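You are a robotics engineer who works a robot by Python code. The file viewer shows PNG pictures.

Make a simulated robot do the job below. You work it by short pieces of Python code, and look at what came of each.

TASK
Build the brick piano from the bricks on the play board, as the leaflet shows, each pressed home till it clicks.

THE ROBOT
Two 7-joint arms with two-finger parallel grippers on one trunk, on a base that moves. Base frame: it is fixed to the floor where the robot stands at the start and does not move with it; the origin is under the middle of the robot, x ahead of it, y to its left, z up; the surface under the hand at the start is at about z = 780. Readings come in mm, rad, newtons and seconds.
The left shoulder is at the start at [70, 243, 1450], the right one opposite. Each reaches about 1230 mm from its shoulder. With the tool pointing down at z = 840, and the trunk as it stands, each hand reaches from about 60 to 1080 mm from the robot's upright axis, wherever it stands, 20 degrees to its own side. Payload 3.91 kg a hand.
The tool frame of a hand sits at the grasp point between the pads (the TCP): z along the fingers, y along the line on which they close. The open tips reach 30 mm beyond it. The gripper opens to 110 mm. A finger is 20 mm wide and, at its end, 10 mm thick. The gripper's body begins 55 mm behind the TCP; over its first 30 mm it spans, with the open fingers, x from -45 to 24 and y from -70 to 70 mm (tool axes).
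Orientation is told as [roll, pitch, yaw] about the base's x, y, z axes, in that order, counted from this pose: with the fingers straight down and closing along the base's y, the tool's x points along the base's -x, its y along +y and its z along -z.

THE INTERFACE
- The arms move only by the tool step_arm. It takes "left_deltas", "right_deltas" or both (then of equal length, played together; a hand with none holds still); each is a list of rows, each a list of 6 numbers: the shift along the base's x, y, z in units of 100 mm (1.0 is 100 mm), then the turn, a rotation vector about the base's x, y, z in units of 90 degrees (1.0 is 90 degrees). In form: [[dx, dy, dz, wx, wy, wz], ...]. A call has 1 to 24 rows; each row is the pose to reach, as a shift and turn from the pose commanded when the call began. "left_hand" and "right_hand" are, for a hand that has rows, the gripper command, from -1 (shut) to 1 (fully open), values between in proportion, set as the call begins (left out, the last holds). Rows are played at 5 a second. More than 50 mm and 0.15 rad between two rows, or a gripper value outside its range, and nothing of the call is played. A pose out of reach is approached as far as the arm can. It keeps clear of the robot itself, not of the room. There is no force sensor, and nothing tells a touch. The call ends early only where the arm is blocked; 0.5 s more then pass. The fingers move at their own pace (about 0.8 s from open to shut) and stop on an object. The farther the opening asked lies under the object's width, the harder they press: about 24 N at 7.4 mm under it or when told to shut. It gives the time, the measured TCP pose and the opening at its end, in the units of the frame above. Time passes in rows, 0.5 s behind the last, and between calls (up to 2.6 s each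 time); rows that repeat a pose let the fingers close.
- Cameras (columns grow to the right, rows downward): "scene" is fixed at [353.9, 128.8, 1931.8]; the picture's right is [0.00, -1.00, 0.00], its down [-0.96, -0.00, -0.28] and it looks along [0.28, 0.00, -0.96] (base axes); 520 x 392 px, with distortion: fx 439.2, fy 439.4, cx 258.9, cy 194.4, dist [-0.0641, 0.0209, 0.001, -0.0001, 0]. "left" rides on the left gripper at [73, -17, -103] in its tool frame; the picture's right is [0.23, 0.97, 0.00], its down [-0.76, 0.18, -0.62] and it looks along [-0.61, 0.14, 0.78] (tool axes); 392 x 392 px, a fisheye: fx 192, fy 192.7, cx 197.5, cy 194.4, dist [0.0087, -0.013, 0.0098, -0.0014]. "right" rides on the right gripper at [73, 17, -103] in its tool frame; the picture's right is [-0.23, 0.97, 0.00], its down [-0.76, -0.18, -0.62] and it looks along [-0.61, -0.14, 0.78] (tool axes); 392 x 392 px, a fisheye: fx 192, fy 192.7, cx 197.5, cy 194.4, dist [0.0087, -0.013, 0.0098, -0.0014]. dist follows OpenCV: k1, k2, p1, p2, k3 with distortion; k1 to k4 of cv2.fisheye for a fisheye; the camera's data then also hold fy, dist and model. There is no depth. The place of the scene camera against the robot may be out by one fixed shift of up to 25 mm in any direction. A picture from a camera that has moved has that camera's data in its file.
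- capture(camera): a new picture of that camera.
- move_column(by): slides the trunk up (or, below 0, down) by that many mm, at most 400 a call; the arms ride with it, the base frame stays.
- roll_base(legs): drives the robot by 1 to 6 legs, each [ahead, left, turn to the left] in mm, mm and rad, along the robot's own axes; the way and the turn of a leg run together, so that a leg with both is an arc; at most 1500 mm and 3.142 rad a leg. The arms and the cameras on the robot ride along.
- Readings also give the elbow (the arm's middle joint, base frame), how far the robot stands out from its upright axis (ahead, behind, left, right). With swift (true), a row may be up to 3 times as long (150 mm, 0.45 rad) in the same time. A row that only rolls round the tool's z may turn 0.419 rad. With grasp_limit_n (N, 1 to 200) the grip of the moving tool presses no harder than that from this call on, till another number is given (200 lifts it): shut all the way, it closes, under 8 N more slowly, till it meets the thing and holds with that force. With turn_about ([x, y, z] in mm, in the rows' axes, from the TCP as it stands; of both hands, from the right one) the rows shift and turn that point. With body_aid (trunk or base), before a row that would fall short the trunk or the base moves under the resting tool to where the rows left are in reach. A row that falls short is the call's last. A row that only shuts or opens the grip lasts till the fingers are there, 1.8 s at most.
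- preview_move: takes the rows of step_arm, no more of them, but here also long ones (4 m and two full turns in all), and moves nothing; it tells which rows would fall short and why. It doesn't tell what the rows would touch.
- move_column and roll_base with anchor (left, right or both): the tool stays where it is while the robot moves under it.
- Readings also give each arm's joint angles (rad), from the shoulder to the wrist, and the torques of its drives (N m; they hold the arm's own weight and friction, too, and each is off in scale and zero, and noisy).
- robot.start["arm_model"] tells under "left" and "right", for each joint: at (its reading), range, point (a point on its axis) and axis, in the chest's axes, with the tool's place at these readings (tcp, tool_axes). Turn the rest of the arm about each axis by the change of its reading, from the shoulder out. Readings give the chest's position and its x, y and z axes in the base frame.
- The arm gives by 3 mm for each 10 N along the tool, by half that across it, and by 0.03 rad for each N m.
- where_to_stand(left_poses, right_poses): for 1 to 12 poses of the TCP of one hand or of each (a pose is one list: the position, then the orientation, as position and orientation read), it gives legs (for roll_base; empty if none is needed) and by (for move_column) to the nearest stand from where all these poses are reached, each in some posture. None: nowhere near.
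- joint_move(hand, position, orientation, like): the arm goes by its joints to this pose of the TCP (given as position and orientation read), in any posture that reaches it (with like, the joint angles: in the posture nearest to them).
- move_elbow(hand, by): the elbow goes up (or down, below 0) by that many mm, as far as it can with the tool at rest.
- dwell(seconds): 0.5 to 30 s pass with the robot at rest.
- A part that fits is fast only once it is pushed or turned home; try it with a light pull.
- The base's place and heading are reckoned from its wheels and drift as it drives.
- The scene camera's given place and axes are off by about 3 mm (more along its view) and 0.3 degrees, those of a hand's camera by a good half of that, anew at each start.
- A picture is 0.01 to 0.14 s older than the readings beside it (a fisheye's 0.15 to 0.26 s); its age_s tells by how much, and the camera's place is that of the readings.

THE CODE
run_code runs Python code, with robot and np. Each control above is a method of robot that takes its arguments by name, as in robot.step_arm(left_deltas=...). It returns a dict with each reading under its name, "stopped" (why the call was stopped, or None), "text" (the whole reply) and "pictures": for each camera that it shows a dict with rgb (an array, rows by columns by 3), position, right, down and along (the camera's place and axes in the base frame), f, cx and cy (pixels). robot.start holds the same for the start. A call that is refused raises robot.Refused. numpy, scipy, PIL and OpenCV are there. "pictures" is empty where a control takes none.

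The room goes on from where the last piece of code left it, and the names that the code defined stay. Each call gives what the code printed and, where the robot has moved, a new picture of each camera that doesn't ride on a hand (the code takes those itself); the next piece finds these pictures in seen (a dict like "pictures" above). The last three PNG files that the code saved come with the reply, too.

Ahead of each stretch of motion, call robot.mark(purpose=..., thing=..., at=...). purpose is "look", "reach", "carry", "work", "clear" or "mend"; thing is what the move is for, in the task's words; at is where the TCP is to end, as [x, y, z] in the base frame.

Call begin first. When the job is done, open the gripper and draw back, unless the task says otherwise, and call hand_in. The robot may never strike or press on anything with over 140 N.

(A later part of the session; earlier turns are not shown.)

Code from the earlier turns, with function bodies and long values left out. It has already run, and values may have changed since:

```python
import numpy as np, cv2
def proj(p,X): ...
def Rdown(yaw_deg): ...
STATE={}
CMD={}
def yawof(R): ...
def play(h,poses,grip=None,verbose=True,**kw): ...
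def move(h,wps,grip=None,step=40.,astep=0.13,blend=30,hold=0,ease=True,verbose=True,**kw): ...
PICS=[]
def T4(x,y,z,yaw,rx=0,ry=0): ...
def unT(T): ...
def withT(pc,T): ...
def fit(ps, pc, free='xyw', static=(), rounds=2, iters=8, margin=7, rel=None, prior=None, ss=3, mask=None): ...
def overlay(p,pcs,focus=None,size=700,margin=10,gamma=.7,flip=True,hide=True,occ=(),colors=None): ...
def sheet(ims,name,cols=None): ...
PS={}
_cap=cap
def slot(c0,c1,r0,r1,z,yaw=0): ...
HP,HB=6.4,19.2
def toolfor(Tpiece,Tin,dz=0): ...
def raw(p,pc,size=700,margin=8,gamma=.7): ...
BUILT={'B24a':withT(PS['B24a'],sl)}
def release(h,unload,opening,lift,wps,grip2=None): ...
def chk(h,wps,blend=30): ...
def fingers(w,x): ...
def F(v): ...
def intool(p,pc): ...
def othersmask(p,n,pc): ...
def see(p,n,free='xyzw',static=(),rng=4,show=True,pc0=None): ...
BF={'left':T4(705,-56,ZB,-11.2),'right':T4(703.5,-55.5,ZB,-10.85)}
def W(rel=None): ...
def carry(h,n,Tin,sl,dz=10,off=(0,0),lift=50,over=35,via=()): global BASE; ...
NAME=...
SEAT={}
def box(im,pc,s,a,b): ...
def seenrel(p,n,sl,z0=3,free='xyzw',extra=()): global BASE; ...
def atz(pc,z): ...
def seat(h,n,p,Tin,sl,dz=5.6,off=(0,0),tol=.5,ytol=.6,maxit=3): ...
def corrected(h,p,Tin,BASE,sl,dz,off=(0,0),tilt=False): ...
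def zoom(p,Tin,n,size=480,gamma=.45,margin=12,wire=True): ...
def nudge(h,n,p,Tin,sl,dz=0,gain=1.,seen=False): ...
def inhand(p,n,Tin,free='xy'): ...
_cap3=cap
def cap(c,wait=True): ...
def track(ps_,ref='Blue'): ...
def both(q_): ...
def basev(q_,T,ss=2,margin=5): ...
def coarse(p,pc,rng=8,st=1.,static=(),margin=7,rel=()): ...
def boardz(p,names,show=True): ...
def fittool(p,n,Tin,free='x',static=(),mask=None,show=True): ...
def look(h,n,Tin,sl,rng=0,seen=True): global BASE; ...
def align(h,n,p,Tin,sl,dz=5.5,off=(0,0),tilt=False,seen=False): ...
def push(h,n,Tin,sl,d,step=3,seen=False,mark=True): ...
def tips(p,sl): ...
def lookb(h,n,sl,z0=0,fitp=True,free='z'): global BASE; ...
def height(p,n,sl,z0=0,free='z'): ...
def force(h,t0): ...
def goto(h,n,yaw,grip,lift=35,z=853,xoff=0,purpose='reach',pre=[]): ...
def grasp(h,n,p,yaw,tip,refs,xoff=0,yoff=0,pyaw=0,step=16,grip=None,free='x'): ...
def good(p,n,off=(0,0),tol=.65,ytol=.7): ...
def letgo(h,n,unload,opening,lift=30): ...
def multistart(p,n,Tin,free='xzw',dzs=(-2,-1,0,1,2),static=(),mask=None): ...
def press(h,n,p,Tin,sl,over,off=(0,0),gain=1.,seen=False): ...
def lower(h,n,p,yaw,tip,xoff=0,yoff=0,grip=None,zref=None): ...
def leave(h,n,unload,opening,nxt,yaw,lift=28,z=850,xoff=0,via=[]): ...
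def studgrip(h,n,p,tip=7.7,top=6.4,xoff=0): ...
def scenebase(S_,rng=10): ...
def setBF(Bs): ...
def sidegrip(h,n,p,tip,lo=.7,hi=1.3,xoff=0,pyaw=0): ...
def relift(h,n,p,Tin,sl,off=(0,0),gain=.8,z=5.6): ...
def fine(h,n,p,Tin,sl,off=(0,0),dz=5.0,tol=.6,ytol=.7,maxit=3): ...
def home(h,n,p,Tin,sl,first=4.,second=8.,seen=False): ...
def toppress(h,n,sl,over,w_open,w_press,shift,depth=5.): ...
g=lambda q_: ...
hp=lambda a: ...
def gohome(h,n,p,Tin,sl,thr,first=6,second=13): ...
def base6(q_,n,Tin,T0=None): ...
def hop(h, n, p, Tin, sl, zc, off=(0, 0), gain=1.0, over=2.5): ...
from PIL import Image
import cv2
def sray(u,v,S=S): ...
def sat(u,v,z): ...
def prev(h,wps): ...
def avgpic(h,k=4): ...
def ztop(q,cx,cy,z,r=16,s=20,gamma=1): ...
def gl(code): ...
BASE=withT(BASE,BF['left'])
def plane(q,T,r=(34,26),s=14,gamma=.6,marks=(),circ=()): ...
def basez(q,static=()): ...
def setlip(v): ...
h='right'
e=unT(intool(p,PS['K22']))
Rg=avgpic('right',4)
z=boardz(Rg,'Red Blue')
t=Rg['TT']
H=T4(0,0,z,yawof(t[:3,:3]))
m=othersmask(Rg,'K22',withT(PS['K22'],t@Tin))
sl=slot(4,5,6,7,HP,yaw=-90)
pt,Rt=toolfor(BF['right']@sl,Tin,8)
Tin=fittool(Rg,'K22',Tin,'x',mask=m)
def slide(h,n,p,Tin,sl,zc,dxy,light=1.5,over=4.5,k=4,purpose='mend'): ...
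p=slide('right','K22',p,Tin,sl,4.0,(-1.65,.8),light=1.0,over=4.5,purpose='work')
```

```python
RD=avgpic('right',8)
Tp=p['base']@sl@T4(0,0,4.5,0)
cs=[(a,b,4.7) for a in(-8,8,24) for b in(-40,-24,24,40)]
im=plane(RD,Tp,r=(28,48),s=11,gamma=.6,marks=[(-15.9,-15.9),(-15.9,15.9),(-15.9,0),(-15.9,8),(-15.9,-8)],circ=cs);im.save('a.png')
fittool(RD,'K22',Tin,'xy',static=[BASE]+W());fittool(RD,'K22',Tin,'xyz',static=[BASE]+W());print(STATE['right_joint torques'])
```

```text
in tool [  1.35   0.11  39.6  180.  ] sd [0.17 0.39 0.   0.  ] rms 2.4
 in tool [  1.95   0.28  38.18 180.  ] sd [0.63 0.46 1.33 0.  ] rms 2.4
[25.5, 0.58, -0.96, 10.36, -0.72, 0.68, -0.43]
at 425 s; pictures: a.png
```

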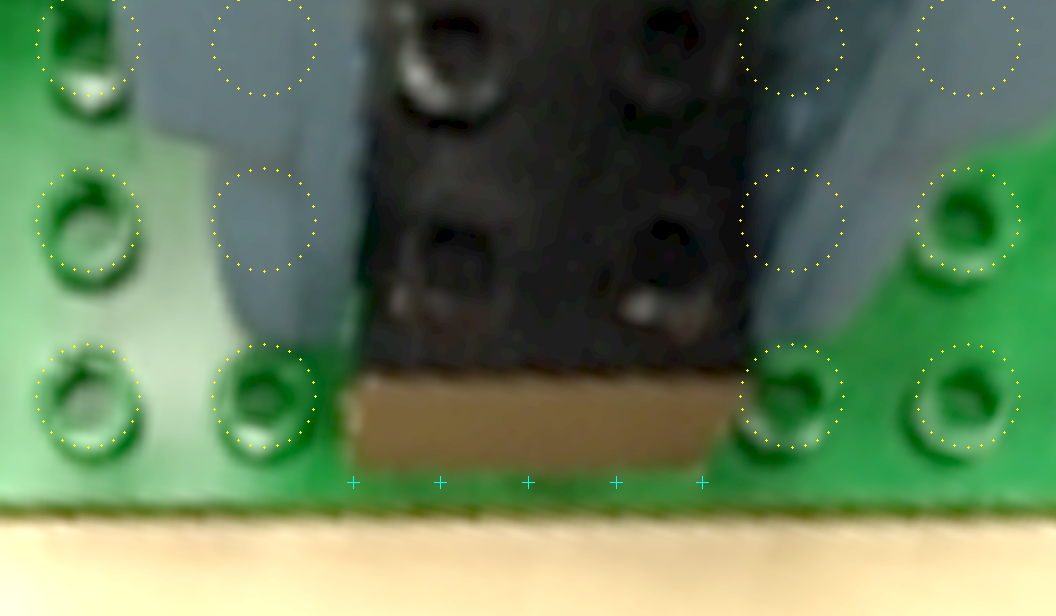

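```python
p=slide('right','K22',p,Tin,sl,4.3,(-1.3,-.45),light=1.0,over=4.8)
```

```text
right t 426.1 pos [712.1 -17.8 835.3] err [-2.9  0.   5.5] rerr [-0. -0. -0.] yaw -99.1 grip 30.6 elbow [242.5, -181.3, 937.6]
 base [704.77 -63.91 786.21  -8.88] sd [0.02 0.02 0.03 0.02] rms 8.1
 hand-rel [-0.17  0.19  2.99 -0.19  0.4  -0.06]
 tips [ 1.3   0.17 12.59] [24.5, -1.97, -3.65, 9.17, 0.39, 0.91, -0.37]
at 427 s; pictures: scene
```

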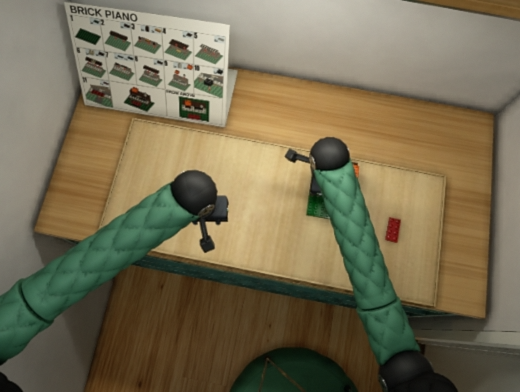

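```python
p=push('right','K22',Tin,sl,9,seen=True);print(tips(p,sl)[:3],STATE['right_joint torques'])
RD=avgpic('right',4);fittool(RD,'K22',Tin,'z',static=[BASE]+W())
```

```text
right t 427.6 pos [714.  -17.8 833.3] err [-1.   0.  12.5] rerr [-0.  0. -0.] yaw -99.1 grip 30.6 elbow [242.9, -179.5, 938.8]
 dF about 10 N
 base [706.44 -63.97 787.28  -8.97] sd [0.02 0.02 0.03 0.02] rms 7.5
 hand-rel [-0.14  0.29 -0.08 -0.15  0.17 -0.11]
 seen-rel [ 0.49  0.24 -1.33 -0.8 ] sd [0.4  0.28 0.71 0.98] rms 2.5
[1.32 0.3  9.52] [16.69, 1.2, -3.78, 3.51, 0.19, 1.99, -0.59]
 in tool [  1.5    0.    39.52 180.  ] sd [0.   0.   0.42 0.  ] rms 2.4
at 428 s; pictures: scene
```

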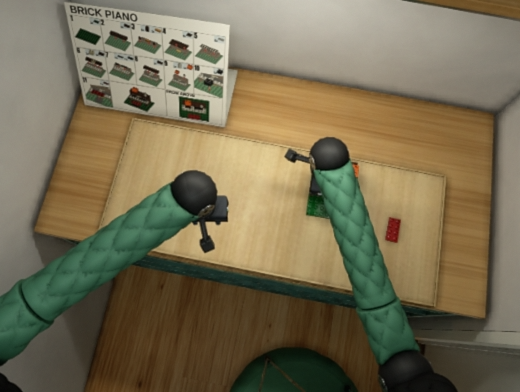

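```python
p=push('right','K22',Tin,sl,4,seen=False,mark=False);print(tips(p,sl)[:3],STATE['right_joint torques'])
RD=avgpic('right',6);fittool(RD,'K22',Tin,'z',static=[BASE]+W())
plane(RD,p['base']@sl,r=(28,48),s=11,gamma=.6,marks=[(-15.9,-15.9),(-15.9,15.9),(-15.9,0),(-15.9,8),(-15.9,-8)]).save('a.png')
c=CMD['right'][0];x=unT(PS['Red']['T'])
via=[(np.array([610,-20,890.]),Rdown(-70)),(np.array([570,-130,890.]),Rdown(-30))]
chk('right',[(c+[0,0,60],None)]+via+[(np.array([x[0],x[1],864]),Rdown(-13.8)),(np.array([x[0],x[1],822]),Rdown(-13.8))])
```

```text
right t 428.8 pos [713.9 -17.5 831.3] err [-1.1  0.3 14.5] rerr [-0. -0.  0.] yaw -99.0 grip 30.9 elbow [243.0, -179.8, 943.0]
 dF about 4 N
 base [706.46 -63.67 785.95  -8.89] sd [0.02 0.02 0.03 0.02] rms 7.4
 hand-rel [-0.3   0.26 -1.05 -0.12  0.23 -0.  ]
[1.18 0.27 8.55] [14.38, 1.63, -3.14, 2.0, 0.21, 2.38, -0.47]
 in tool [  1.5    0.    38.44 180.  ] sd [0.  0.  0.4 0. ] rms 2.3
 clearance -25 elbow [ 173. -482.  973.] q [ 0.15  0.49 -0.52  1.85  0.5  -1.71  0.83]
at 429 s; pictures: scene, a.png
```

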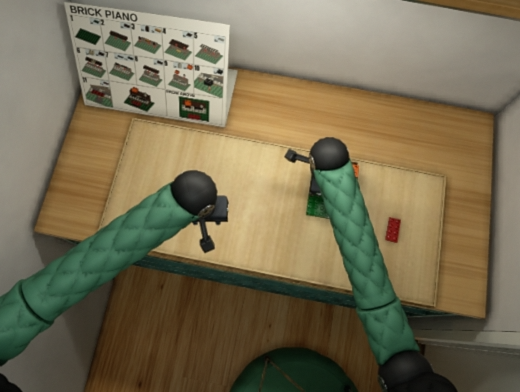

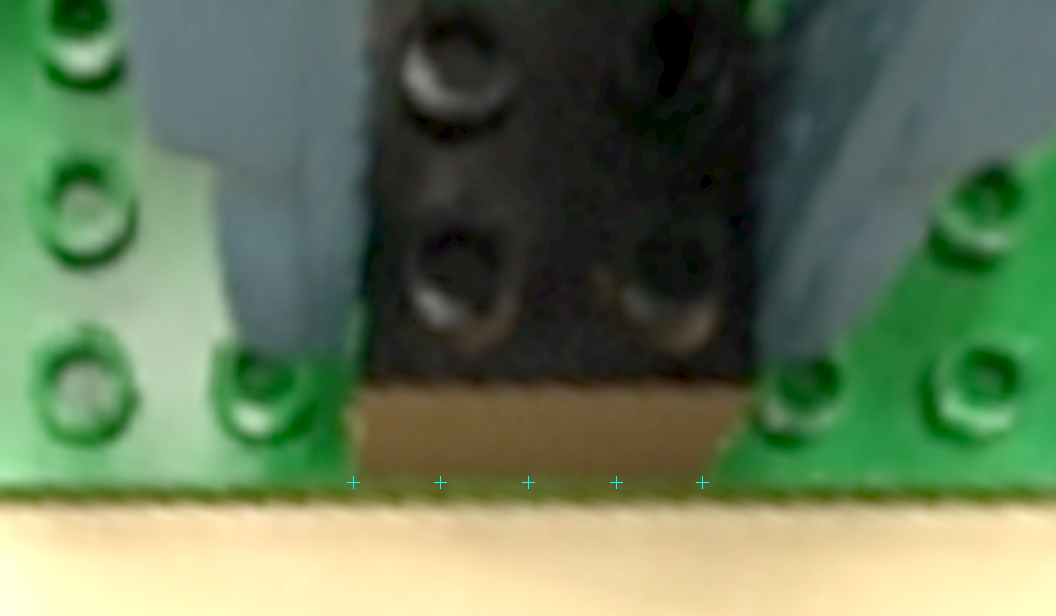

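```python
BUILT['K22']=withT(PS['K22'],sl); BF['right']=BASE['T'].copy()
x=unT(PS['Red']['T'])
RR=leave('right','K22',12.5,64,'Red',-103.8,lift=98,z=848,via=[(np.array([612,-190,925.]),Rdown(-103))])
PS['Red']=see(RR,'Red',rng=4);print(unT(intool(RR,PS['Red'])));Bq=basez(RR)
Image.fromarray(RR['rgb']).resize((900,900),Image.LANCZOS).save('a.png')
```

```text
clearance 106 elbow [ 115. -311.  913.] q [ 0.02  0.14 -0.16  1.84  0.14 -1.83  2.01]
right t 433.8 pos [ 593.7 -221.3  850.9] err [-4.5 -1.3  2.9] rerr [-0. -0. -0.] yaw -103.9 grip 63.9 elbow [137.9, -412.9, 940.8]
  Red [ 596.69 -221.18  785.91  -13.73] d [-1.53 -1.21 -1.79  0.08] sd [0.06 0.07 0.18 0.09] rms 6.0
[   1.21    2.83   64.69   89.85 -179.94   -0.06]
 base [705.37 -64.9  785.82  -8.98] [0.06 0.05 0.16 0.05] rms 8.8
at 434 s; pictures: scene, a.png
```

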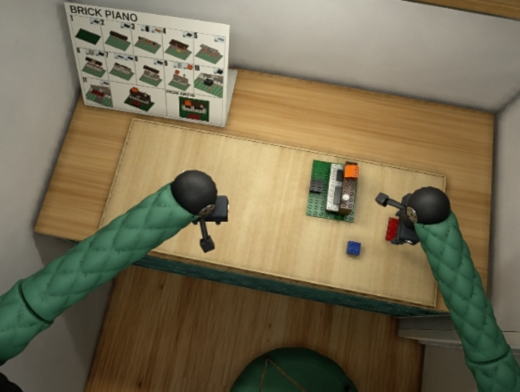

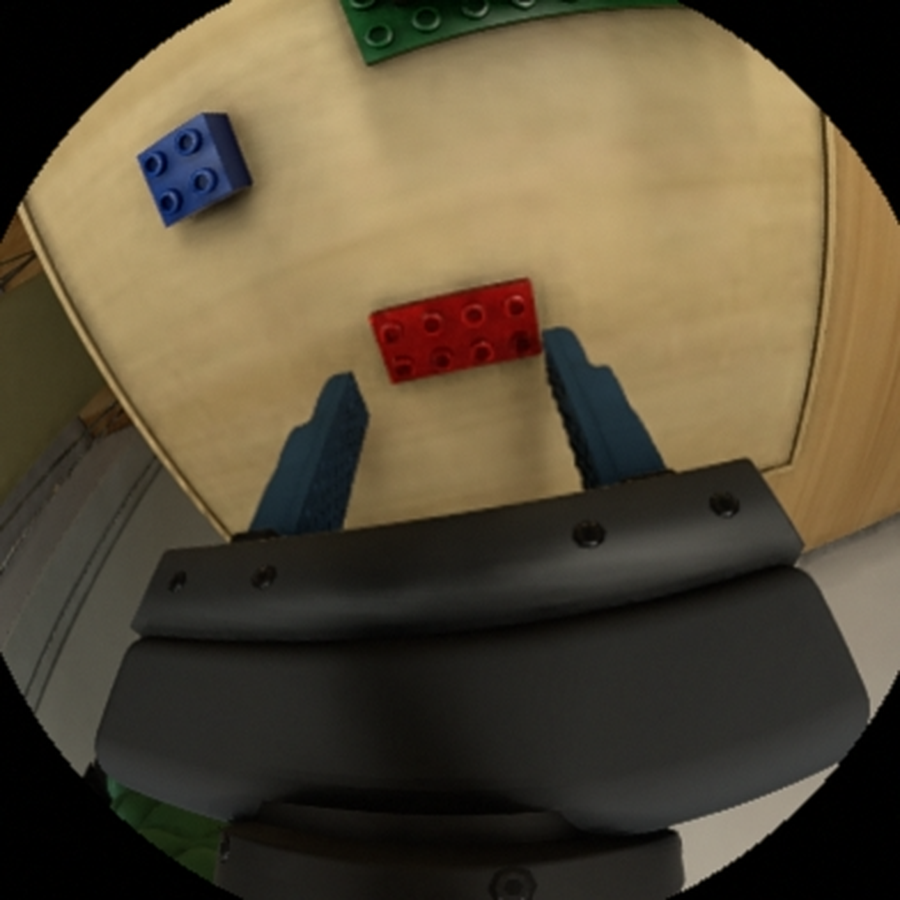

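```python
p=lower('right','Red',RR,-103.75,8.0)
print(STATE['right_position'],STATE['right_joint torques'],STATE['right_elbow']);boardz(p,'Blue')
sheet([zoom(p,intool(p,PS['Red']),'Red',gamma=.7,size=550),zoom(p,intool(p,PS['Red']),'Red',gamma=.7,size=550,wire=False)],'a.png')
```

```text
right t 435.2 pos [ 598.5 -217.5  824.9] err [-2.8  2.1  3.6] rerr [-0.  0. -0.] yaw -103.8 grip 63.3 elbow [133.8, -406.8, 939.2]
  Red [ 597.47 -218.54  786.09  -13.73] d [ 0.79  2.64  0.18 -0.  ] sd [0.07 0.08 0.18 0.08] rms 5.4
 in tool [-1.34 -0.86 38.81 89.85]
[598.6, -217.4, 824.9] [19.24, 11.13, 6.78, 12.56, -0.18, 0.5, -0.34] [133.8, -406.8, 939.2]
 board z [785.8] 785.85 tip est 9.05
at 436 s; pictures: scene, a.png
```

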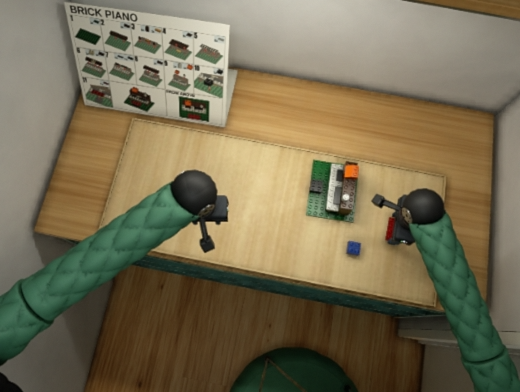

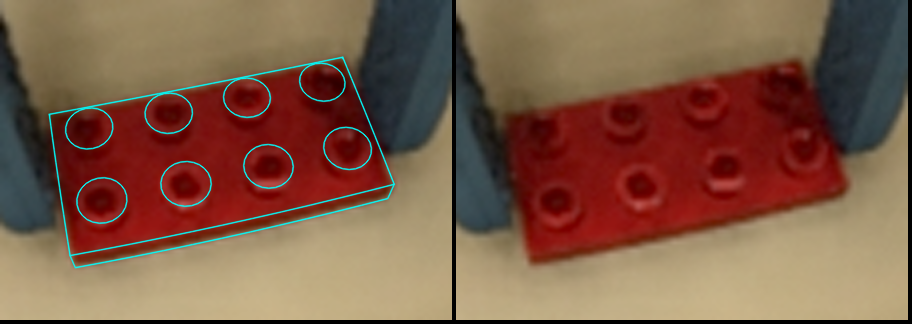

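```python
h='right'
pt,Rt=CMD[h];d=Rt@np.array([-1.0,-.4,1.0])
move(h,[(pt+d,Rt)],step=3,ease=False)
p=cap(h);PS['Red']=see(p,'Red',rng=0);e=unT(intool(p,PS['Red']));print(' in tool',e[:4])
if abs(e[0])<1.3 and 7.2<e[2]-30<9.0:
    move(h,[(CMD[h][0],None)],grip=0)
    p=cap(h);Tin=T4(*e);Tin[1,3]=0
    Rg=avgpic(h,4);m=othersmask(Rg,'Red',withT(PS['Red'],Rg['TT']@Tin))
    Tin=fittool(Rg,'Red',Tin,'xyzw',mask=m)
    sheet([zoom(Rg,Tin,'Red',gamma=.7,size=500),zoom(Rg,Tin,'Red',gamma=.7,size=500,wire=False)],'a.png')
```

```text
right t 436.2 pos [ 599.3 -222.1  825.8] err [-1.4 -1.7  5.5] rerr [-0.  0. -0.] yaw -103.9 grip 63.9 elbow [133.8, -406.8, 939.2]
  Red [ 600.   -218.61  793.53  -13.58] d [ 2.53 -0.07  7.44  0.15] sd [0.11 0.12 0.24 0.11] rms 7.1
 in tool [ 3.79 -0.29 32.17 89.7 ]
at 437 s; pictures: scene
```

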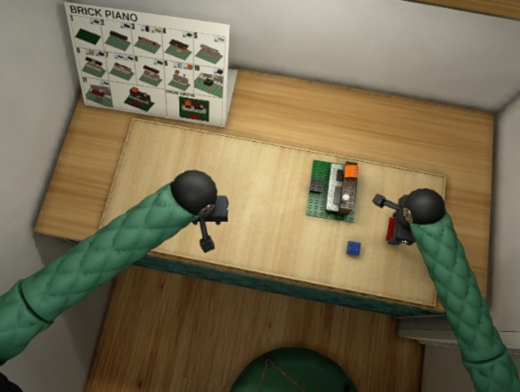

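```python
PS['Red']=see(p,'Red',rng=5,pc0=withT(PS['Red'],T4(598.5,-222,787.5,-13.7)));e=unT(intool(p,PS['Red']));print(' in tool',e[:4]);boardz(p,'Blue');print(STATE['right_joint torques'],STATE['right_position'])
sheet([zoom(p,intool(p,PS['Red']),'Red',gamma=.7,size=550),zoom(p,intool(p,PS['Red']),'Red',gamma=.7,size=550,wire=False)],'a.png')
```

```text
Red [ 598.17 -223.43  786.94  -13.69] d [-1.84 -4.82 -6.59 -0.11] sd [0.07 0.08 0.18 0.08] rms 5.4
 in tool [-1.34 -0.91 38.76 89.81]
 board z [786.8] 786.75 tip est 8.95
[18.91, 11.43, 6.11, 10.93, -0.34, 0.59, -0.5] [599.4, -222.4, 825.7]
at 437 s; pictures: a.png
```

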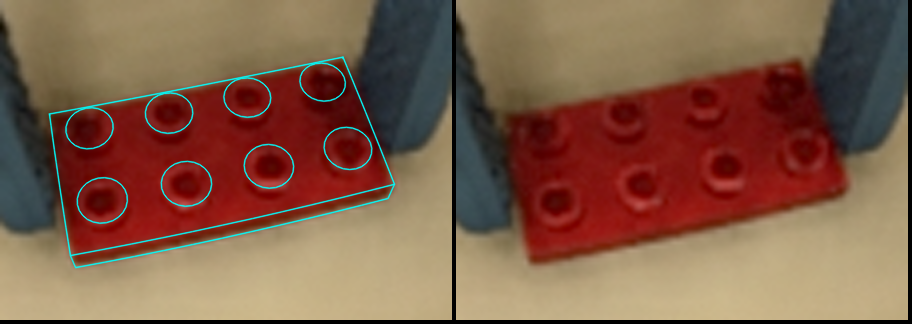

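```python
pt,Rt=CMD[h];d=Rt@np.array([-.8,-.3,0.9])
move(h,[(pt+d,Rt)],step=3,ease=False)
e0=intool(p,PS['Red'])
p=cap(h);PS['Red']=see(p,'Red',rng=3,pc0=withT(PS['Red'],p['TT']@e0));e=unT(intool(p,PS['Red']));print(' in tool',e[:4])
if abs(e[0])<1.2 and 7.2<e[2]-30<9.0:
    move(h,[(CMD[h][0],None)],grip=0)
    p=cap(h);Tin=T4(*e);Tin[1,3]=0
    Rg=avgpic(h,4);m=othersmask(Rg,'Red',withT(PS['Red'],Rg['TT']@Tin))
    Tin=fittool(Rg,'Red',Tin,'xyzw',mask=m)
    sheet([zoom(Rg,Tin,'Red',gamma=.7,size=500),zoom(Rg,Tin,'Red',gamma=.7,size=500,wire=False)],'a.png')
```

```text
right t 437.1 pos [ 599.3 -221.6  824.6] err [-0.9 -0.5  5.2] rerr [ 0.  0. -0.] yaw -103.8 grip 63.9 elbow [135.0, -405.6, 939.4]
  Red [ 598.04 -222.7   786.02  -13.83] d [-0.12  0.73 -0.92 -0.15] sd [0.07 0.08 0.18 0.08] rms 5.6
 in tool [-1.3  -0.92 38.49 89.96]
at 438 s; pictures: scene
```

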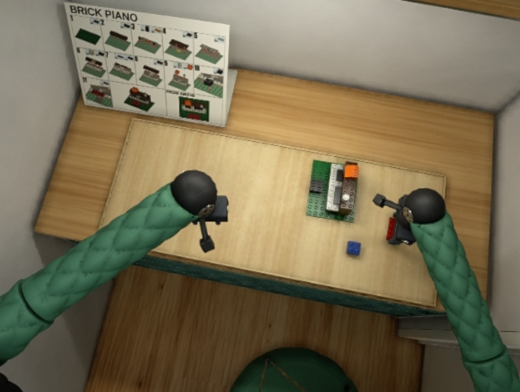

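```python
cands=sorted([(v['id'],k) for k,v in globals().items() if isinstance(v,dict) and 'TT' in v and 'id' in v])[-4:];print(cands)
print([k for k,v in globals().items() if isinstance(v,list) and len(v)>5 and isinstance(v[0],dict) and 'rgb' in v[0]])
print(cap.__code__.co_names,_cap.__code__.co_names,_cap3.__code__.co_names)
print(STATE['right_joint torques'])
```

```text
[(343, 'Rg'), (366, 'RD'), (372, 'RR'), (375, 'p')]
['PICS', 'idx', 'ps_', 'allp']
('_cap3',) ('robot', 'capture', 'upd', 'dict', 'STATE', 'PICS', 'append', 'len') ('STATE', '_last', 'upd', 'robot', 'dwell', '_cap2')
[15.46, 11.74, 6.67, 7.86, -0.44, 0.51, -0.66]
at 438 s; pictures: none, as the robot has not moved
```

```python
qs=[q for q in PICS if q.get('cam')=='right'][-3:]
for q in qs:
    pb=see(q,'Blue',rng=6,show=False);print(q['id'],unT(intool(q,pb))[:4],q['state']['right_joint torques'])
g0=cv2.cvtColor(qs[0]['rgb'],cv2.COLOR_RGB2GRAY).astype(np.float32)
for q in qs[1:]:
    g1=cv2.cvtColor(q['rgb'],cv2.COLOR_RGB2GRAY).astype(np.float32)
    for nm,(a,b,c_,d_) in dict(base=(0,60,140,300),blue=(30,110,30,110),red=(130,190,160,240)).items():
        M=np.eye(2,3,dtype=np.float32);cv2.findTransformECC(g0[a:b,c_:d_]/g0[a:b,c_:d_].mean(),g1[a:b,c_:d_]/g1[a:b,c_:d_].mean(),M,cv2.MOTION_TRANSLATION);print(nm,M[:,2],end=' ')
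    print()
Image.fromarray(p['rgb']).resize((900,900),Image.LANCZOS).save('a.png')
```

```text
373 [ 94.44 -77.    38.88  87.7 ] [19.24, 11.13, 6.78, 12.56, -0.18, 0.5, -0.34]
374 [ 95.77 -77.58  39.12  87.73] [18.91, 11.43, 6.11, 10.93, -0.34, 0.59, -0.5]
375 [ 96.5  -77.95  39.31  87.68] [15.46, 11.74, 6.67, 7.86, -0.44, 0.51, -0.66]
base [-1.34 -1.58] blue [-0.52 -0.57] red [-0.1   0.06] 
base [-2.17 -2.53] blue [-0.81 -0.85] red [-0.04  0.18]
at 438 s; pictures: a.png
```

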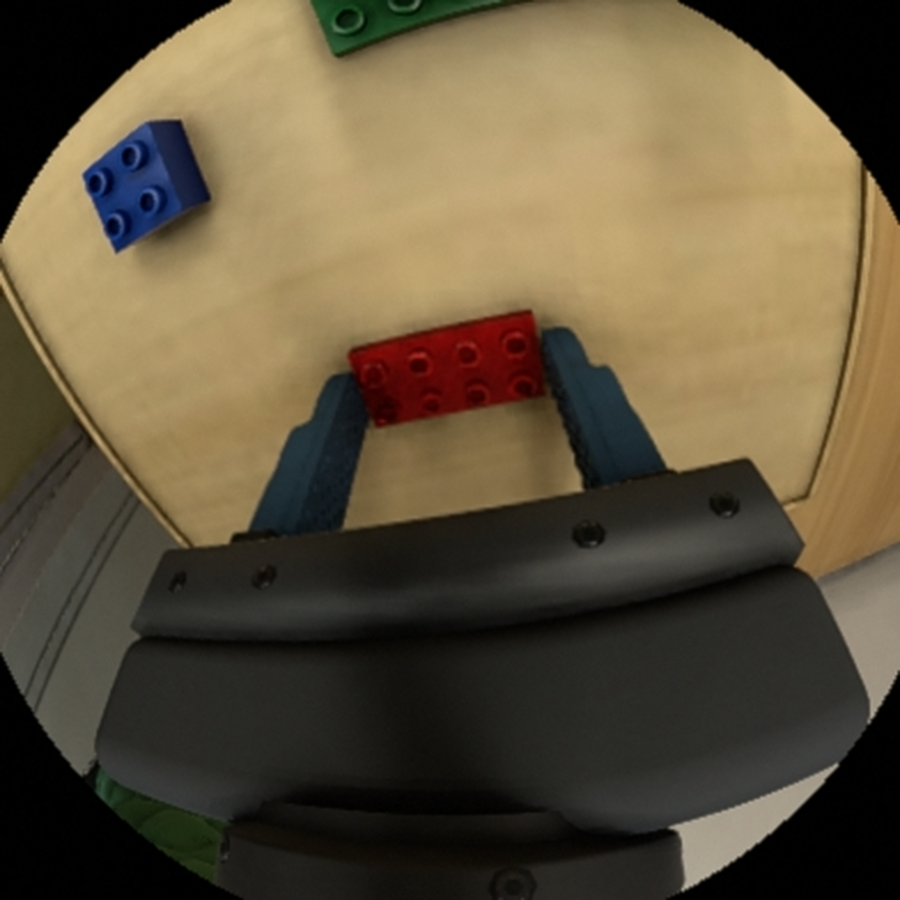

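```python
pt,Rt=CMD[h];d=Rt@np.array([-1.1,-.4,0])
robot.mark(purpose='reach',thing=NAME['Red'],at=F(pt+d+[0,0,3]))
play(h,[(pt+[0,0,2.9],Rt),(pt+d+[0,0,2.9],Rt)])
e0=intool(p,PS['Red'])
p=cap(h);PS['Red']=see(p,'Red',rng=3,pc0=withT(PS['Red'],p['TT']@e0));e=unT(intool(p,PS['Red']));print(' in tool',e[:4],STATE['right_joint torques'])
if abs(e[0])<1.4 and 8.7<e[2]-30<10.0:
    move(h,[(CMD[h][0],None)],grip=0)
    p=cap(h);Tin=T4(*e);Tin[1,3]=0
    Rg=avgpic(h,4);m=othersmask(Rg,'Red',withT(PS['Red'],Rg['TT']@Tin))
    Tin=fittool(Rg,'Red',Tin,'xyzw',mask=m)
    sheet([zoom(Rg,Tin,'Red',gamma=.7,size=500),zoom(Rg,Tin,'Red',gamma=.7,size=500,wire=False)],'a.png')
```

```text
right t 438.5 pos [ 597.6 -223.7  824.1] err [-2.  -1.6  1.8] rerr [-0.  0. -0.] yaw -103.9 grip 63.7 elbow [132.1, -408.0, 938.9]
  Red [ 596.33 -224.74  785.24  -13.68] d [-1.72 -2.03 -0.77  0.16] sd [0.07 0.08 0.18 0.08] rms 5.8
 in tool [-1.31 -0.87 38.86 89.8 ] [18.54, 12.33, 6.26, 12.46, 0.13, 0.41, -0.51]
right t 439.9 pos [ 597.2 -223.8  824.2] err [-2.4 -1.7  1.9] rerr [-0. -0. -0.] yaw -103.7 grip 56.9 elbow [132.1, -408.0, 938.9]
 in tool [-1.37 -0.19 39.04 89.74] sd [0.1  0.08 0.19 0.09] rms 5.5
at 440 s; pictures: scene, a.png
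```

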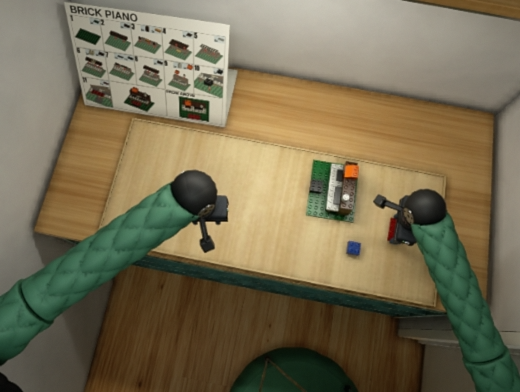

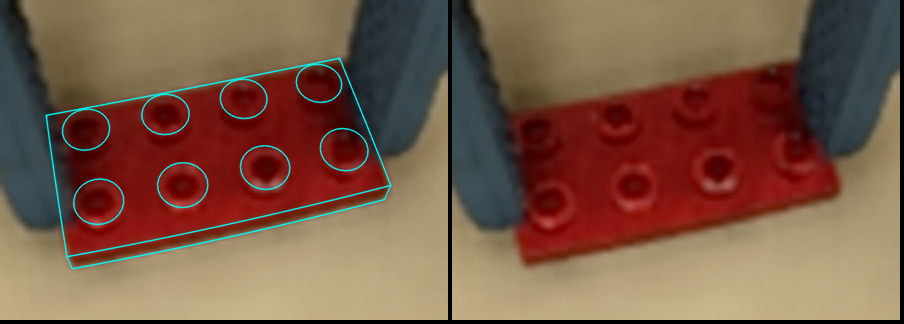

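```python
Tin[2,3]=38.4;Tin=fittool(Rg,'Red',Tin,'xyw',mask=m)
sl=slot(3,6,6,7,HP+HB)
pt,Rt=toolfor(BF['right']@sl,Tin,8);print(pt,yawof(Rt))
p=carry('right','Red',Tin,sl,dz=7,lift=108,over=73)
print(STATE['right_grip_width'])
Image.fromarray(p['rgb']).resize((900,900),Image.LANCZOS).save('a.png')
```

```text
in tool [-1.1  -0.12 38.4  89.73] sd [0.03 0.08 0.   0.09] rms 5.5
[714.2  -15.22 857.95] -99.15874121636598
 clearance 28 elbow [ 290. -265.  954.] q [ 0.36  0.07 -0.53  1.56  0.25 -1.83  2.28]
right t 443.1 pos [714.8 -18.5 859.5] err [ 0.6 -3.3  2.6] rerr [-0.  0. -0.] yaw -99.2 grip 56.9 elbow [285.9, -272.1, 954.4]
 base [705.8  -65.23 787.26  -8.85] sd [0.02 0.03 0.04 0.02] rms 8.7
 hand-rel [ 1.43 -2.04  8.14 -0.11 -0.17 -0.06]
 seen-rel [ 1.51 -2.05  7.75 -0.37] sd [0.08 0.11 0.21 0.11] rms 5.9
56.9
at 444 s; pictures: scene, a.png
```

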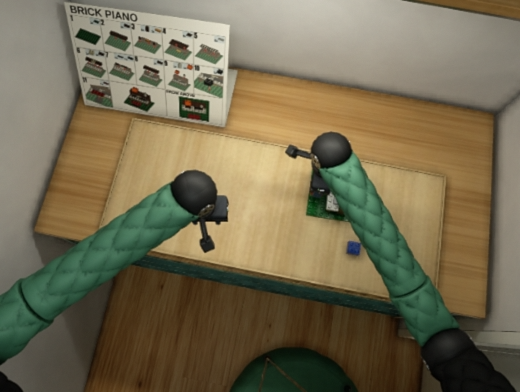

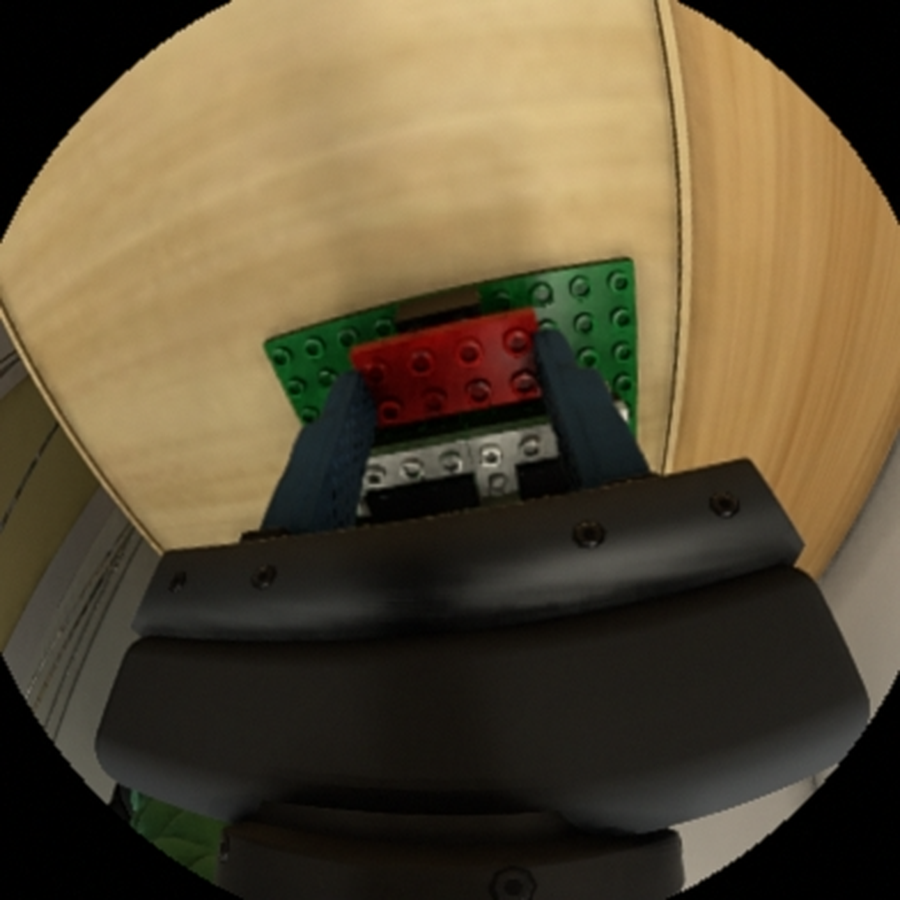

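```python
p=align('right','Red',p,Tin,sl,dz=5.2,off=(0.15,-.15),seen=True);print(tips(p,sl)[:3],STATE['right_joint torques'])
```

```text
shift [-0.98  2.07 -2.94]
right t 444.1 pos [713.6 -14.3 856.6] err [ 0.4 -1.1  2.6] rerr [-0.  0. -0.] yaw -99.2 grip 56.9 elbow [285.3, -268.4, 956.7]
 base [706.23 -63.65 786.73  -8.82] sd [0.02 0.03 0.04 0.02] rms 8.4
 hand-rel [-0.28  0.46  5.87 -0.14 -0.29 -0.06]
 seen-rel [-0.19  0.43  5.53 -0.33] sd [0.08 0.11 0.21 0.11] rms 5.6
[-0.15  1.6  14.27] [30.94, 1.9, 3.26, 12.58, -0.26, 0.43, -0.59]
at 445 s; pictures: scene
```

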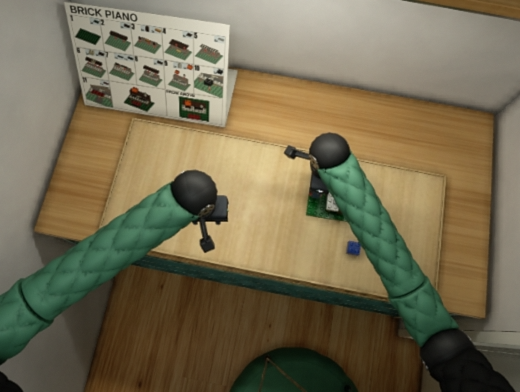

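```python
h='right';SEAT[h]=CMD[h][0]-[0,0,p['e'][2]]
d=(p['base']@sl)[:3,:3]@[0.35,-0.3,0]
robot.mark(purpose='work',thing=NAME['Red'],at=F(SEAT[h]+d))
c0=CMD[h][0].copy()
play(h,[(c0+d+[0,0,-.9],CMD[h][1]),(c0+d+[0,0,-3],CMD[h][1]),(c0+d+[0,0,-5.5],CMD[h][1])])
p=look(h,'Red',Tin,sl,seen=True);print(tips(p,sl)[:3],STATE['right_joint torques'])
```

```text
right t 445.5 pos [713.4 -12.8 852.4] err [-0.1  0.7  3.9] rerr [-0. -0. -0.] yaw -99.2 grip 56.9 elbow [282.6, -270.4, 952.5]
 base [705.74 -61.27 785.6   -8.7 ] sd [0.02 0.03 0.04 0.02] rms 8.5
 hand-rel [ 0.15 -0.18  2.8  -0.21 -0.29 -0.11]
 seen-rel [ 0.27 -0.12  2.6  -0.41] sd [0.08 0.12 0.23 0.11] rms 5.3
[ 0.27  0.95 11.2 ] [27.51, 1.61, 2.06, 10.47, 0.21, 0.8, -0.5]
at 446 s; pictures: scene
```

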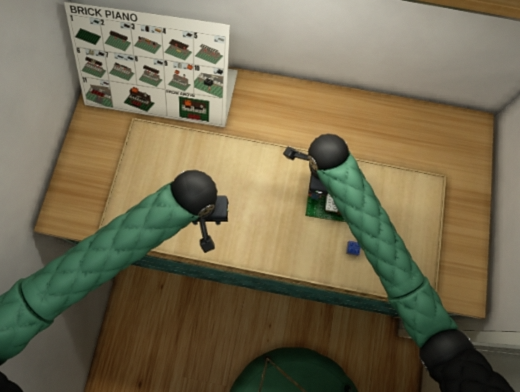

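```python
p=push('right','Red',Tin,sl,14,seen=True,mark=False);print(tips(p,sl)[:3],STATE['right_joint torques'])
```

```text
right t 447.2 pos [713.4 -13.3 850.4] err [-0.1  0.2 15.9] rerr [ 0. -0. -0.] yaw -99.2 grip 56.9 elbow [286.2, -272.1, 954.7]
 dF about 20 N
 base [705.63 -61.48 786.7   -8.79] sd [0.02 0.02 0.04 0.02] rms 7.8
 hand-rel [ 0.24 -0.15 -0.4  -0.18  0.   -0.  ]
 seen-rel [ 0.29 -0.08 -0.53 -0.44] sd [0.07 0.09 0.17 0.12] rms 5.4
[0.37 0.94 8.  ] [16.23, 7.62, -0.4, 2.24, -0.57, 1.76, -0.58]
at 448 s; pictures: scene
```

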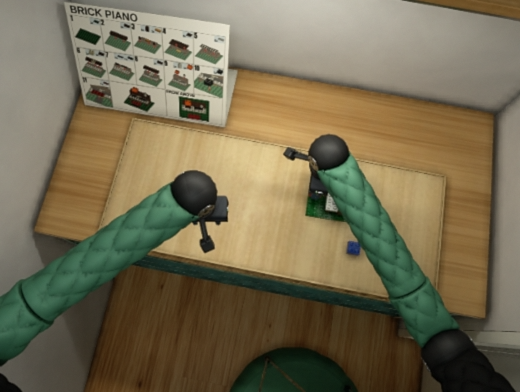

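```python
p=push('right','Red',Tin,sl,7,seen=True,mark=False);print(tips(p,sl)[:3],STATE['right_joint torques'])
RD=avgpic('right',6)
Hh=withT(PS['Red'],p['base']@sl);K=withT(BUILT['K22'],p['base']@BUILT['K22']['T'])
sheet([overlay(RD,[K,Hh],size=600,margin=8,gamma=.6),raw(RD,Hh,size=600,margin=14,gamma=.6)],'a.png')
```

```text
right t 448.5 pos [713.6 -13.2 850.1] err [ 0.1  0.3 22.6] rerr [-0.  0. -0.] yaw -99.2 grip 56.9 elbow [290.2, -267.9, 956.4]
 dF about 12 N
 base [705.93 -61.46 786.71  -8.69] sd [0.02 0.02 0.03 0.02] rms 8.7
 hand-rel [ 0.23 -0.14 -0.71 -0.16 -0.11  0.11]
 seen-rel [ 0.23 -0.07 -0.55 -0.37] sd [0.07 0.08 0.15 0.11] rms 5.7
[0.38 0.97 7.69] [9.2, 7.85, -2.18, -3.59, -1.12, 3.81, -0.62]
at 449 s; pictures: scene, a.png
```

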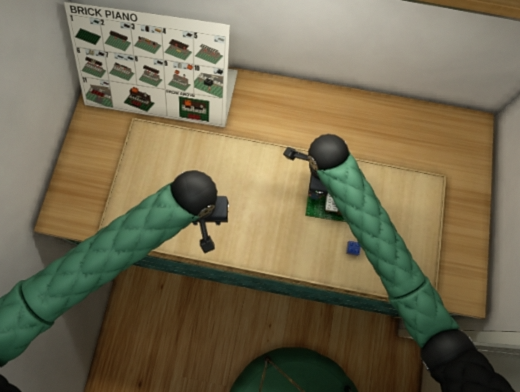

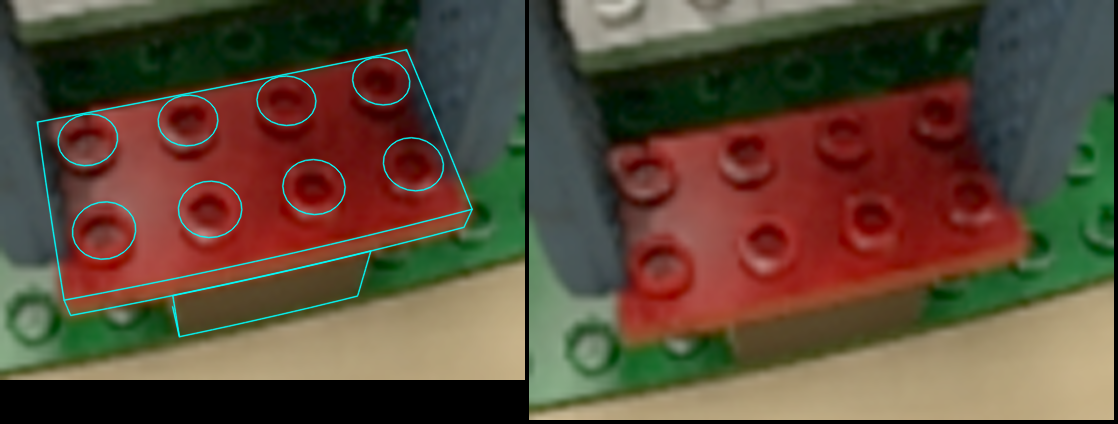

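```python
BUILT['Red']=withT(PS['Red'],sl); BF['right']=BASE['T'].copy()
h='right';tgt=np.array([570,-70,1000.])
wps=[(np.array([680,-20,965.]),Rdown(-95)),(tgt,Rdown(-75))]
cl=chk(h,[(CMD[h][0]+[0,0,55],None)]+wps)
if cl>20:
    robot.mark(purpose='clear',thing=NAME['Red'],at=F(tgt))
    release(h,20.8,65,35,wps)
    RE=cap('right');RE=avgpic('right',8);Image.fromarray(RE['rgb']).resize((1000,1000),Image.LANCZOS).save('a.png')
```

```text
clearance -81 elbow [ 302. -450. 1005.] q [ 0.43  0.44 -0.78  2.09  0.68 -2.01  2.32]
at 449 s; pictures: none, as the robot has not moved
```

```python
c=CMD[h][0];print(STATE['right_elbow'],STATE['right_joint angles'])
for tg,yw in (((714,-13,990),-99),((700,20,980),-99),((660,30,970),-99),((640,40,960),-105),((600,20,950),-99),((620,0,960),-110),((690,50,960),-99),((720,50,960),-99)):
    print(tg,yw,end='');chk(h,[(c+[0,0,55],None),(np.array(tg,float),Rdown(yw))])
```

```text
[290.0, -271.9, 957.5] [0.358, 0.087, -0.546, 1.555, 0.264, -1.815, 2.293]
(714, -13, 990) -99 clearance 66 elbow [ 354. -305.  992.] q [ 0.5   0.16 -0.62  1.72  0.45 -2.01  2.45]
(700, 20, 980) -99 clearance 97 elbow [ 341. -272.  981.] q [ 0.47  0.1  -0.62  1.71  0.38 -2.01  2.44]
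(660, 30, 970) -99 clearance 82 elbow [ 320. -284.  970.] q [ 0.43  0.12 -0.67  1.78  0.39 -2.01  2.51]
(640, 40, 960) -105 clearance 98 elbow [ 295. -267.  957.] q [ 0.38  0.09 -0.66  1.81  0.33 -2.01  2.59]
(600, 20, 950) -99 clearance 65 elbow [ 270. -305.  949.] q [ 0.33  0.16 -0.69  1.9   0.37 -2.01  2.54]
(620, 0, 960) -110 clearance 77 elbow [ 268. -293.  947.] q [ 0.32  0.13 -0.62  1.89  0.33 -2.01  2.64]
(690, 50, 960) -99 clearance 98 elbow [ 318. -230.  967.] q [ 0.42  0.02 -0.6   1.69  0.27 -2.01  2.4 ]
(720, 50, 960) -99 clearance 98 elbow [ 335. -219.  977.] q [ 0.45 -0.01 -0.57  1.61  0.25 -2.    2.36]
at 449 s; pictures: none, as the robot has not moved
```

```python
tgt=np.array([675,45,965.])
wps=[(tgt,Rdown(-99))]
cl=chk(h,[(CMD[h][0]+[0,0,55],None)]+wps)
if cl>20:
    robot.mark(purpose='clear',thing=NAME['Red'],at=F(tgt))
    release(h,20.8,65,35,wps)
    RE=cap('right');RE=avgpic('right',8);Image.fromarray(RE['rgb']).resize((1000,1000),Image.LANCZOS).save('a.png')
    LE=avgpic('left',8);Image.fromarray(LE['rgb'][90:220,0:90]).resize((720,1040),Image.LANCZOS).save('b.png')
```

```text
clearance 98 elbow [ 319. -253.  968.] q [ 0.42  0.06 -0.64  1.73  0.32 -2.01  2.45]
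right t 452.4 pos [674.4  42.  968.1] err [-0.6 -3.   3.1] rerr [-0. -0. -0.] yaw -99.2 grip 64.6 elbow [331.6, -280.7, 979.4]
at 453 s; pictures: scene, a.png, b.png
```

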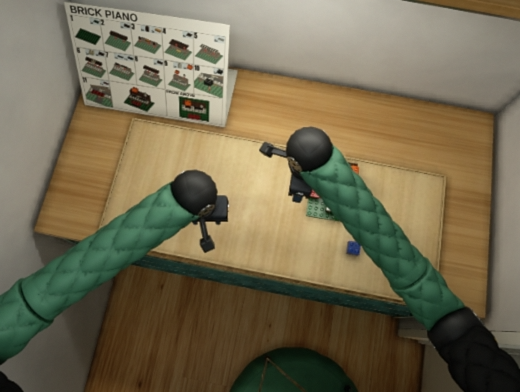

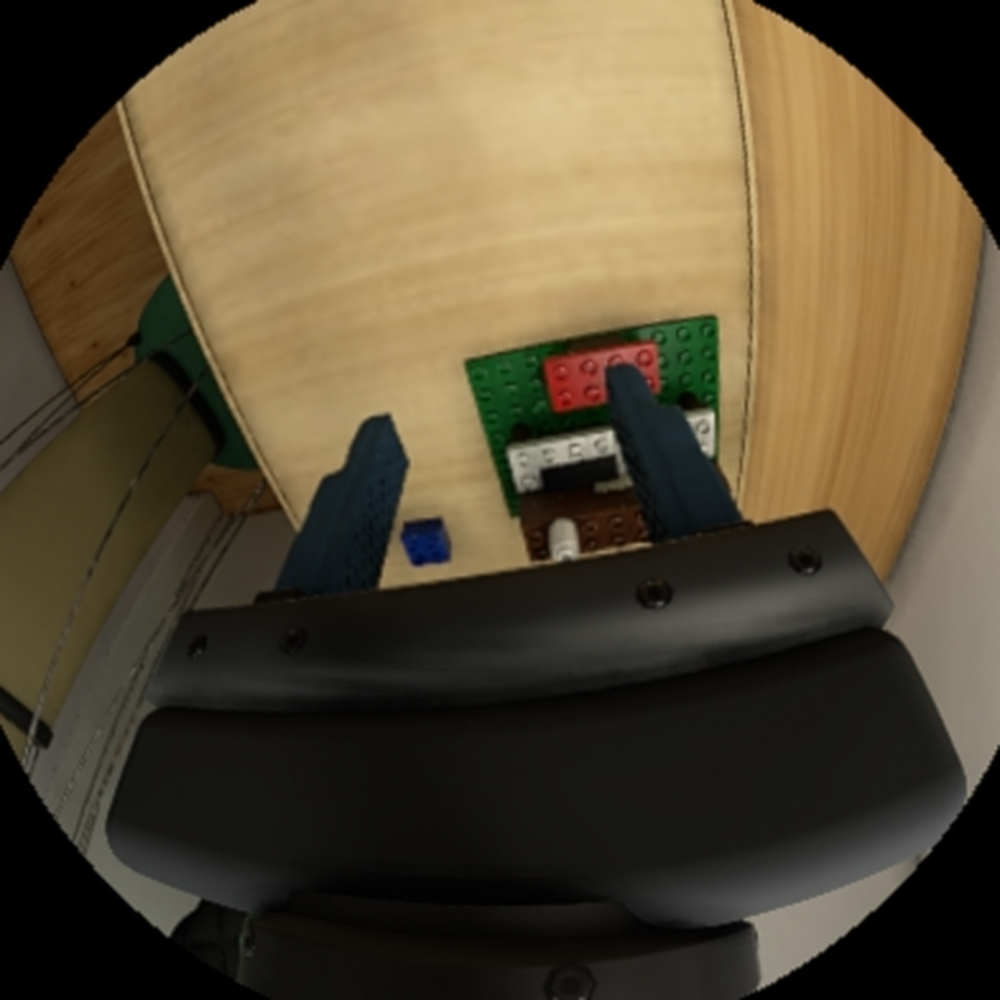

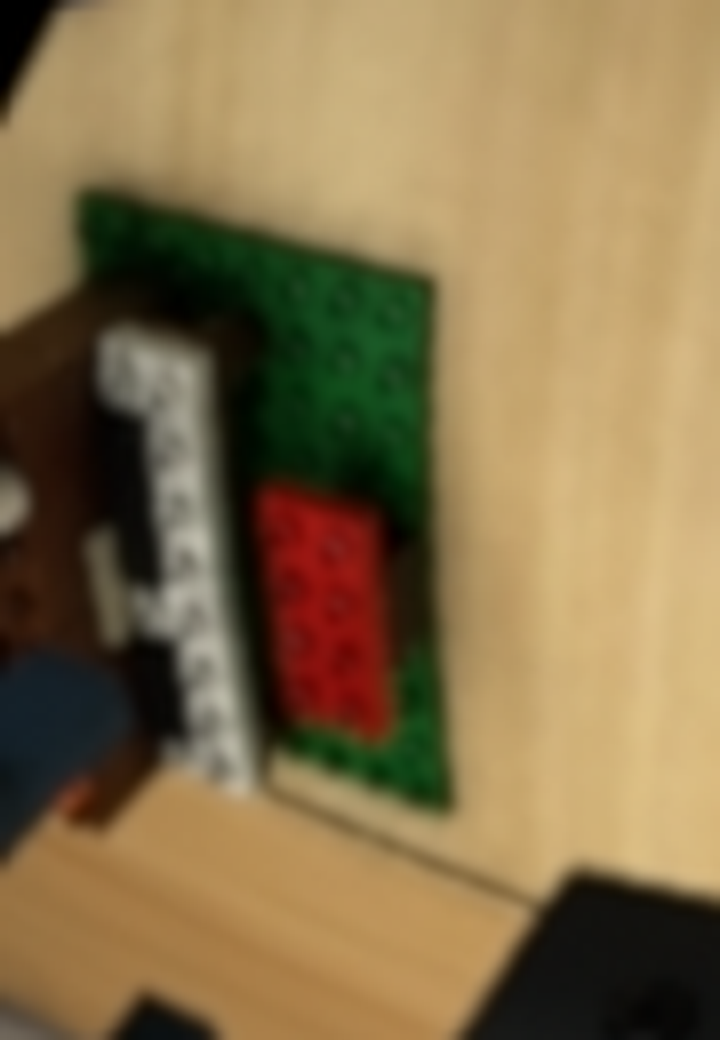

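```python
Bq=basez(RE)
for n in ('Red','K22','RW','B24d','W24a','W24b'):
    pc0=withT(BUILT[n],Bq['T']@BUILT[n]['T']);oth=[withT(v,Bq['T']@v['T']) for k,v in BUILT.items() if k!=n]
    try:
        pc,x,sd,vs=fit(RE,pc0,'z',static=[Bq]+oth);print(n,'dz %.2f'%(pc['T'][2,3]-pc0['T'][2,3]),sd[2])
    except Exception as ex: print(n,ex)
for k,v in BUILT.items():
    x=unT(v['T']);nx,ny=(v['nx'],v['ny']) if abs(np.sin(np.radians(x[3])))<.5 else (v['ny'],v['nx'])
    c_=4.5-x[0]/16;r_=3.5+x[1]/16
    print(k,v['col'],v['kind'],'cols %.0f-%.0f rows %.0f-%.0f z %.1f'%(c_-(nx-1)/2,c_+(nx-1)/2,r_-(ny-1)/2,r_+(ny-1)/2,x[2]))
P0=np.array([935,310,835.])
best=[]
for q in PICS:
    if q.get('cam') in('left','right') and 'rgb' in q:
        d_=P0-np.array(q['position']);a=np.degrees(np.arccos(d_@np.array(q['along'])/np.linalg.norm(d_)))
        uv=proj(q,P0[None])[0]
        if a<52 and q['rgb'][int(uv[1]),int(uv[0])].max()>40: best.append((np.linalg.norm(d_),q['id'],a))
best.sort();print(best[:5])
ims=[]
for _,i_,_ in best[:1]:
    q=[a for a in PICS if a.get('id')==i_][0];ims.append(Image.fromarray(q['rgb']).rotate(180).resize((1100,1100),Image.LANCZOS))
ims[0].save('a.png')
Image.fromarray(seen['scene']['rgb'][0:130,60:240]).resize((1080,780),Image.LANCZOS).save('b.png')
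```

```text
base [704.25 -64.94 786.13  -8.81] [0.02 0.04 0.06 0.02] rms 8.3
Red dz 0.06 0.12714444846168485
K22 dz -5.83 0.9787573670561642
RW dz 0.09 0.2359987143899498
B24d dz 0.13 0.1501784846533831
W24a dz -0.51 0.08265748567826192
W24b dz -0.14 0.12538962653238594
B24a brown box cols 1-4 rows 1-2 z 6.4
B24c brown box cols 5-8 rows 1-2 z 6.4
Rb brown round cols 8-8 rows 4-4 z 6.4
Y yellow tile cols 4-5 rows 3-3 z 6.4
Ra brown round cols 1-1 rows 4-4 z 6.4
P44b brown box cols 1-4 rows 1-4 z 25.6
P44a brown box cols 5-8 rows 1-4 z 25.6
W24b white box cols 1-4 rows 3-4 z 32.0
W24a white box cols 5-8 rows 3-4 z 32.0
B23a brown box cols 1-3 rows 1-2 z 32.0
Tan tan box cols 4-5 rows 1-2 z 32.0
B23b brown box cols 6-8 rows 1-2 z 32.0
T2 black tile cols 2-3 rows 3-3 z 38.4
T3 black tile cols 5-7 rows 3-3 z 38.4
B24b brown box cols 1-4 rows 1-2 z 51.2
B24d brown box cols 5-8 rows 1-2 z 51.2
RW white round cols 7-7 rows 2-2 z 70.4
Or orange slope cols 2-3 rows 1-2 z 70.4
K22 black box cols 4-5 rows 6-7 z 6.4
Red red box cols 3-6 rows 6-7 z 25.6
[(np.float64(172.4424303900813), 1, np.float64(43.818055296878036)), (np.float64(240.6815258714391), 62, np.float64(44.1614412860856)), (np.float64(243.45420139350898), 61, np.float64(43.3481378525895)), (np.float64(253.66776012392057), 60, np.float64(38.071859896517864)), (np.float64(253.73878495224264), 17, np.float64(38.22249962792592))]
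at 453 s; pictures: a.png, b.png
```

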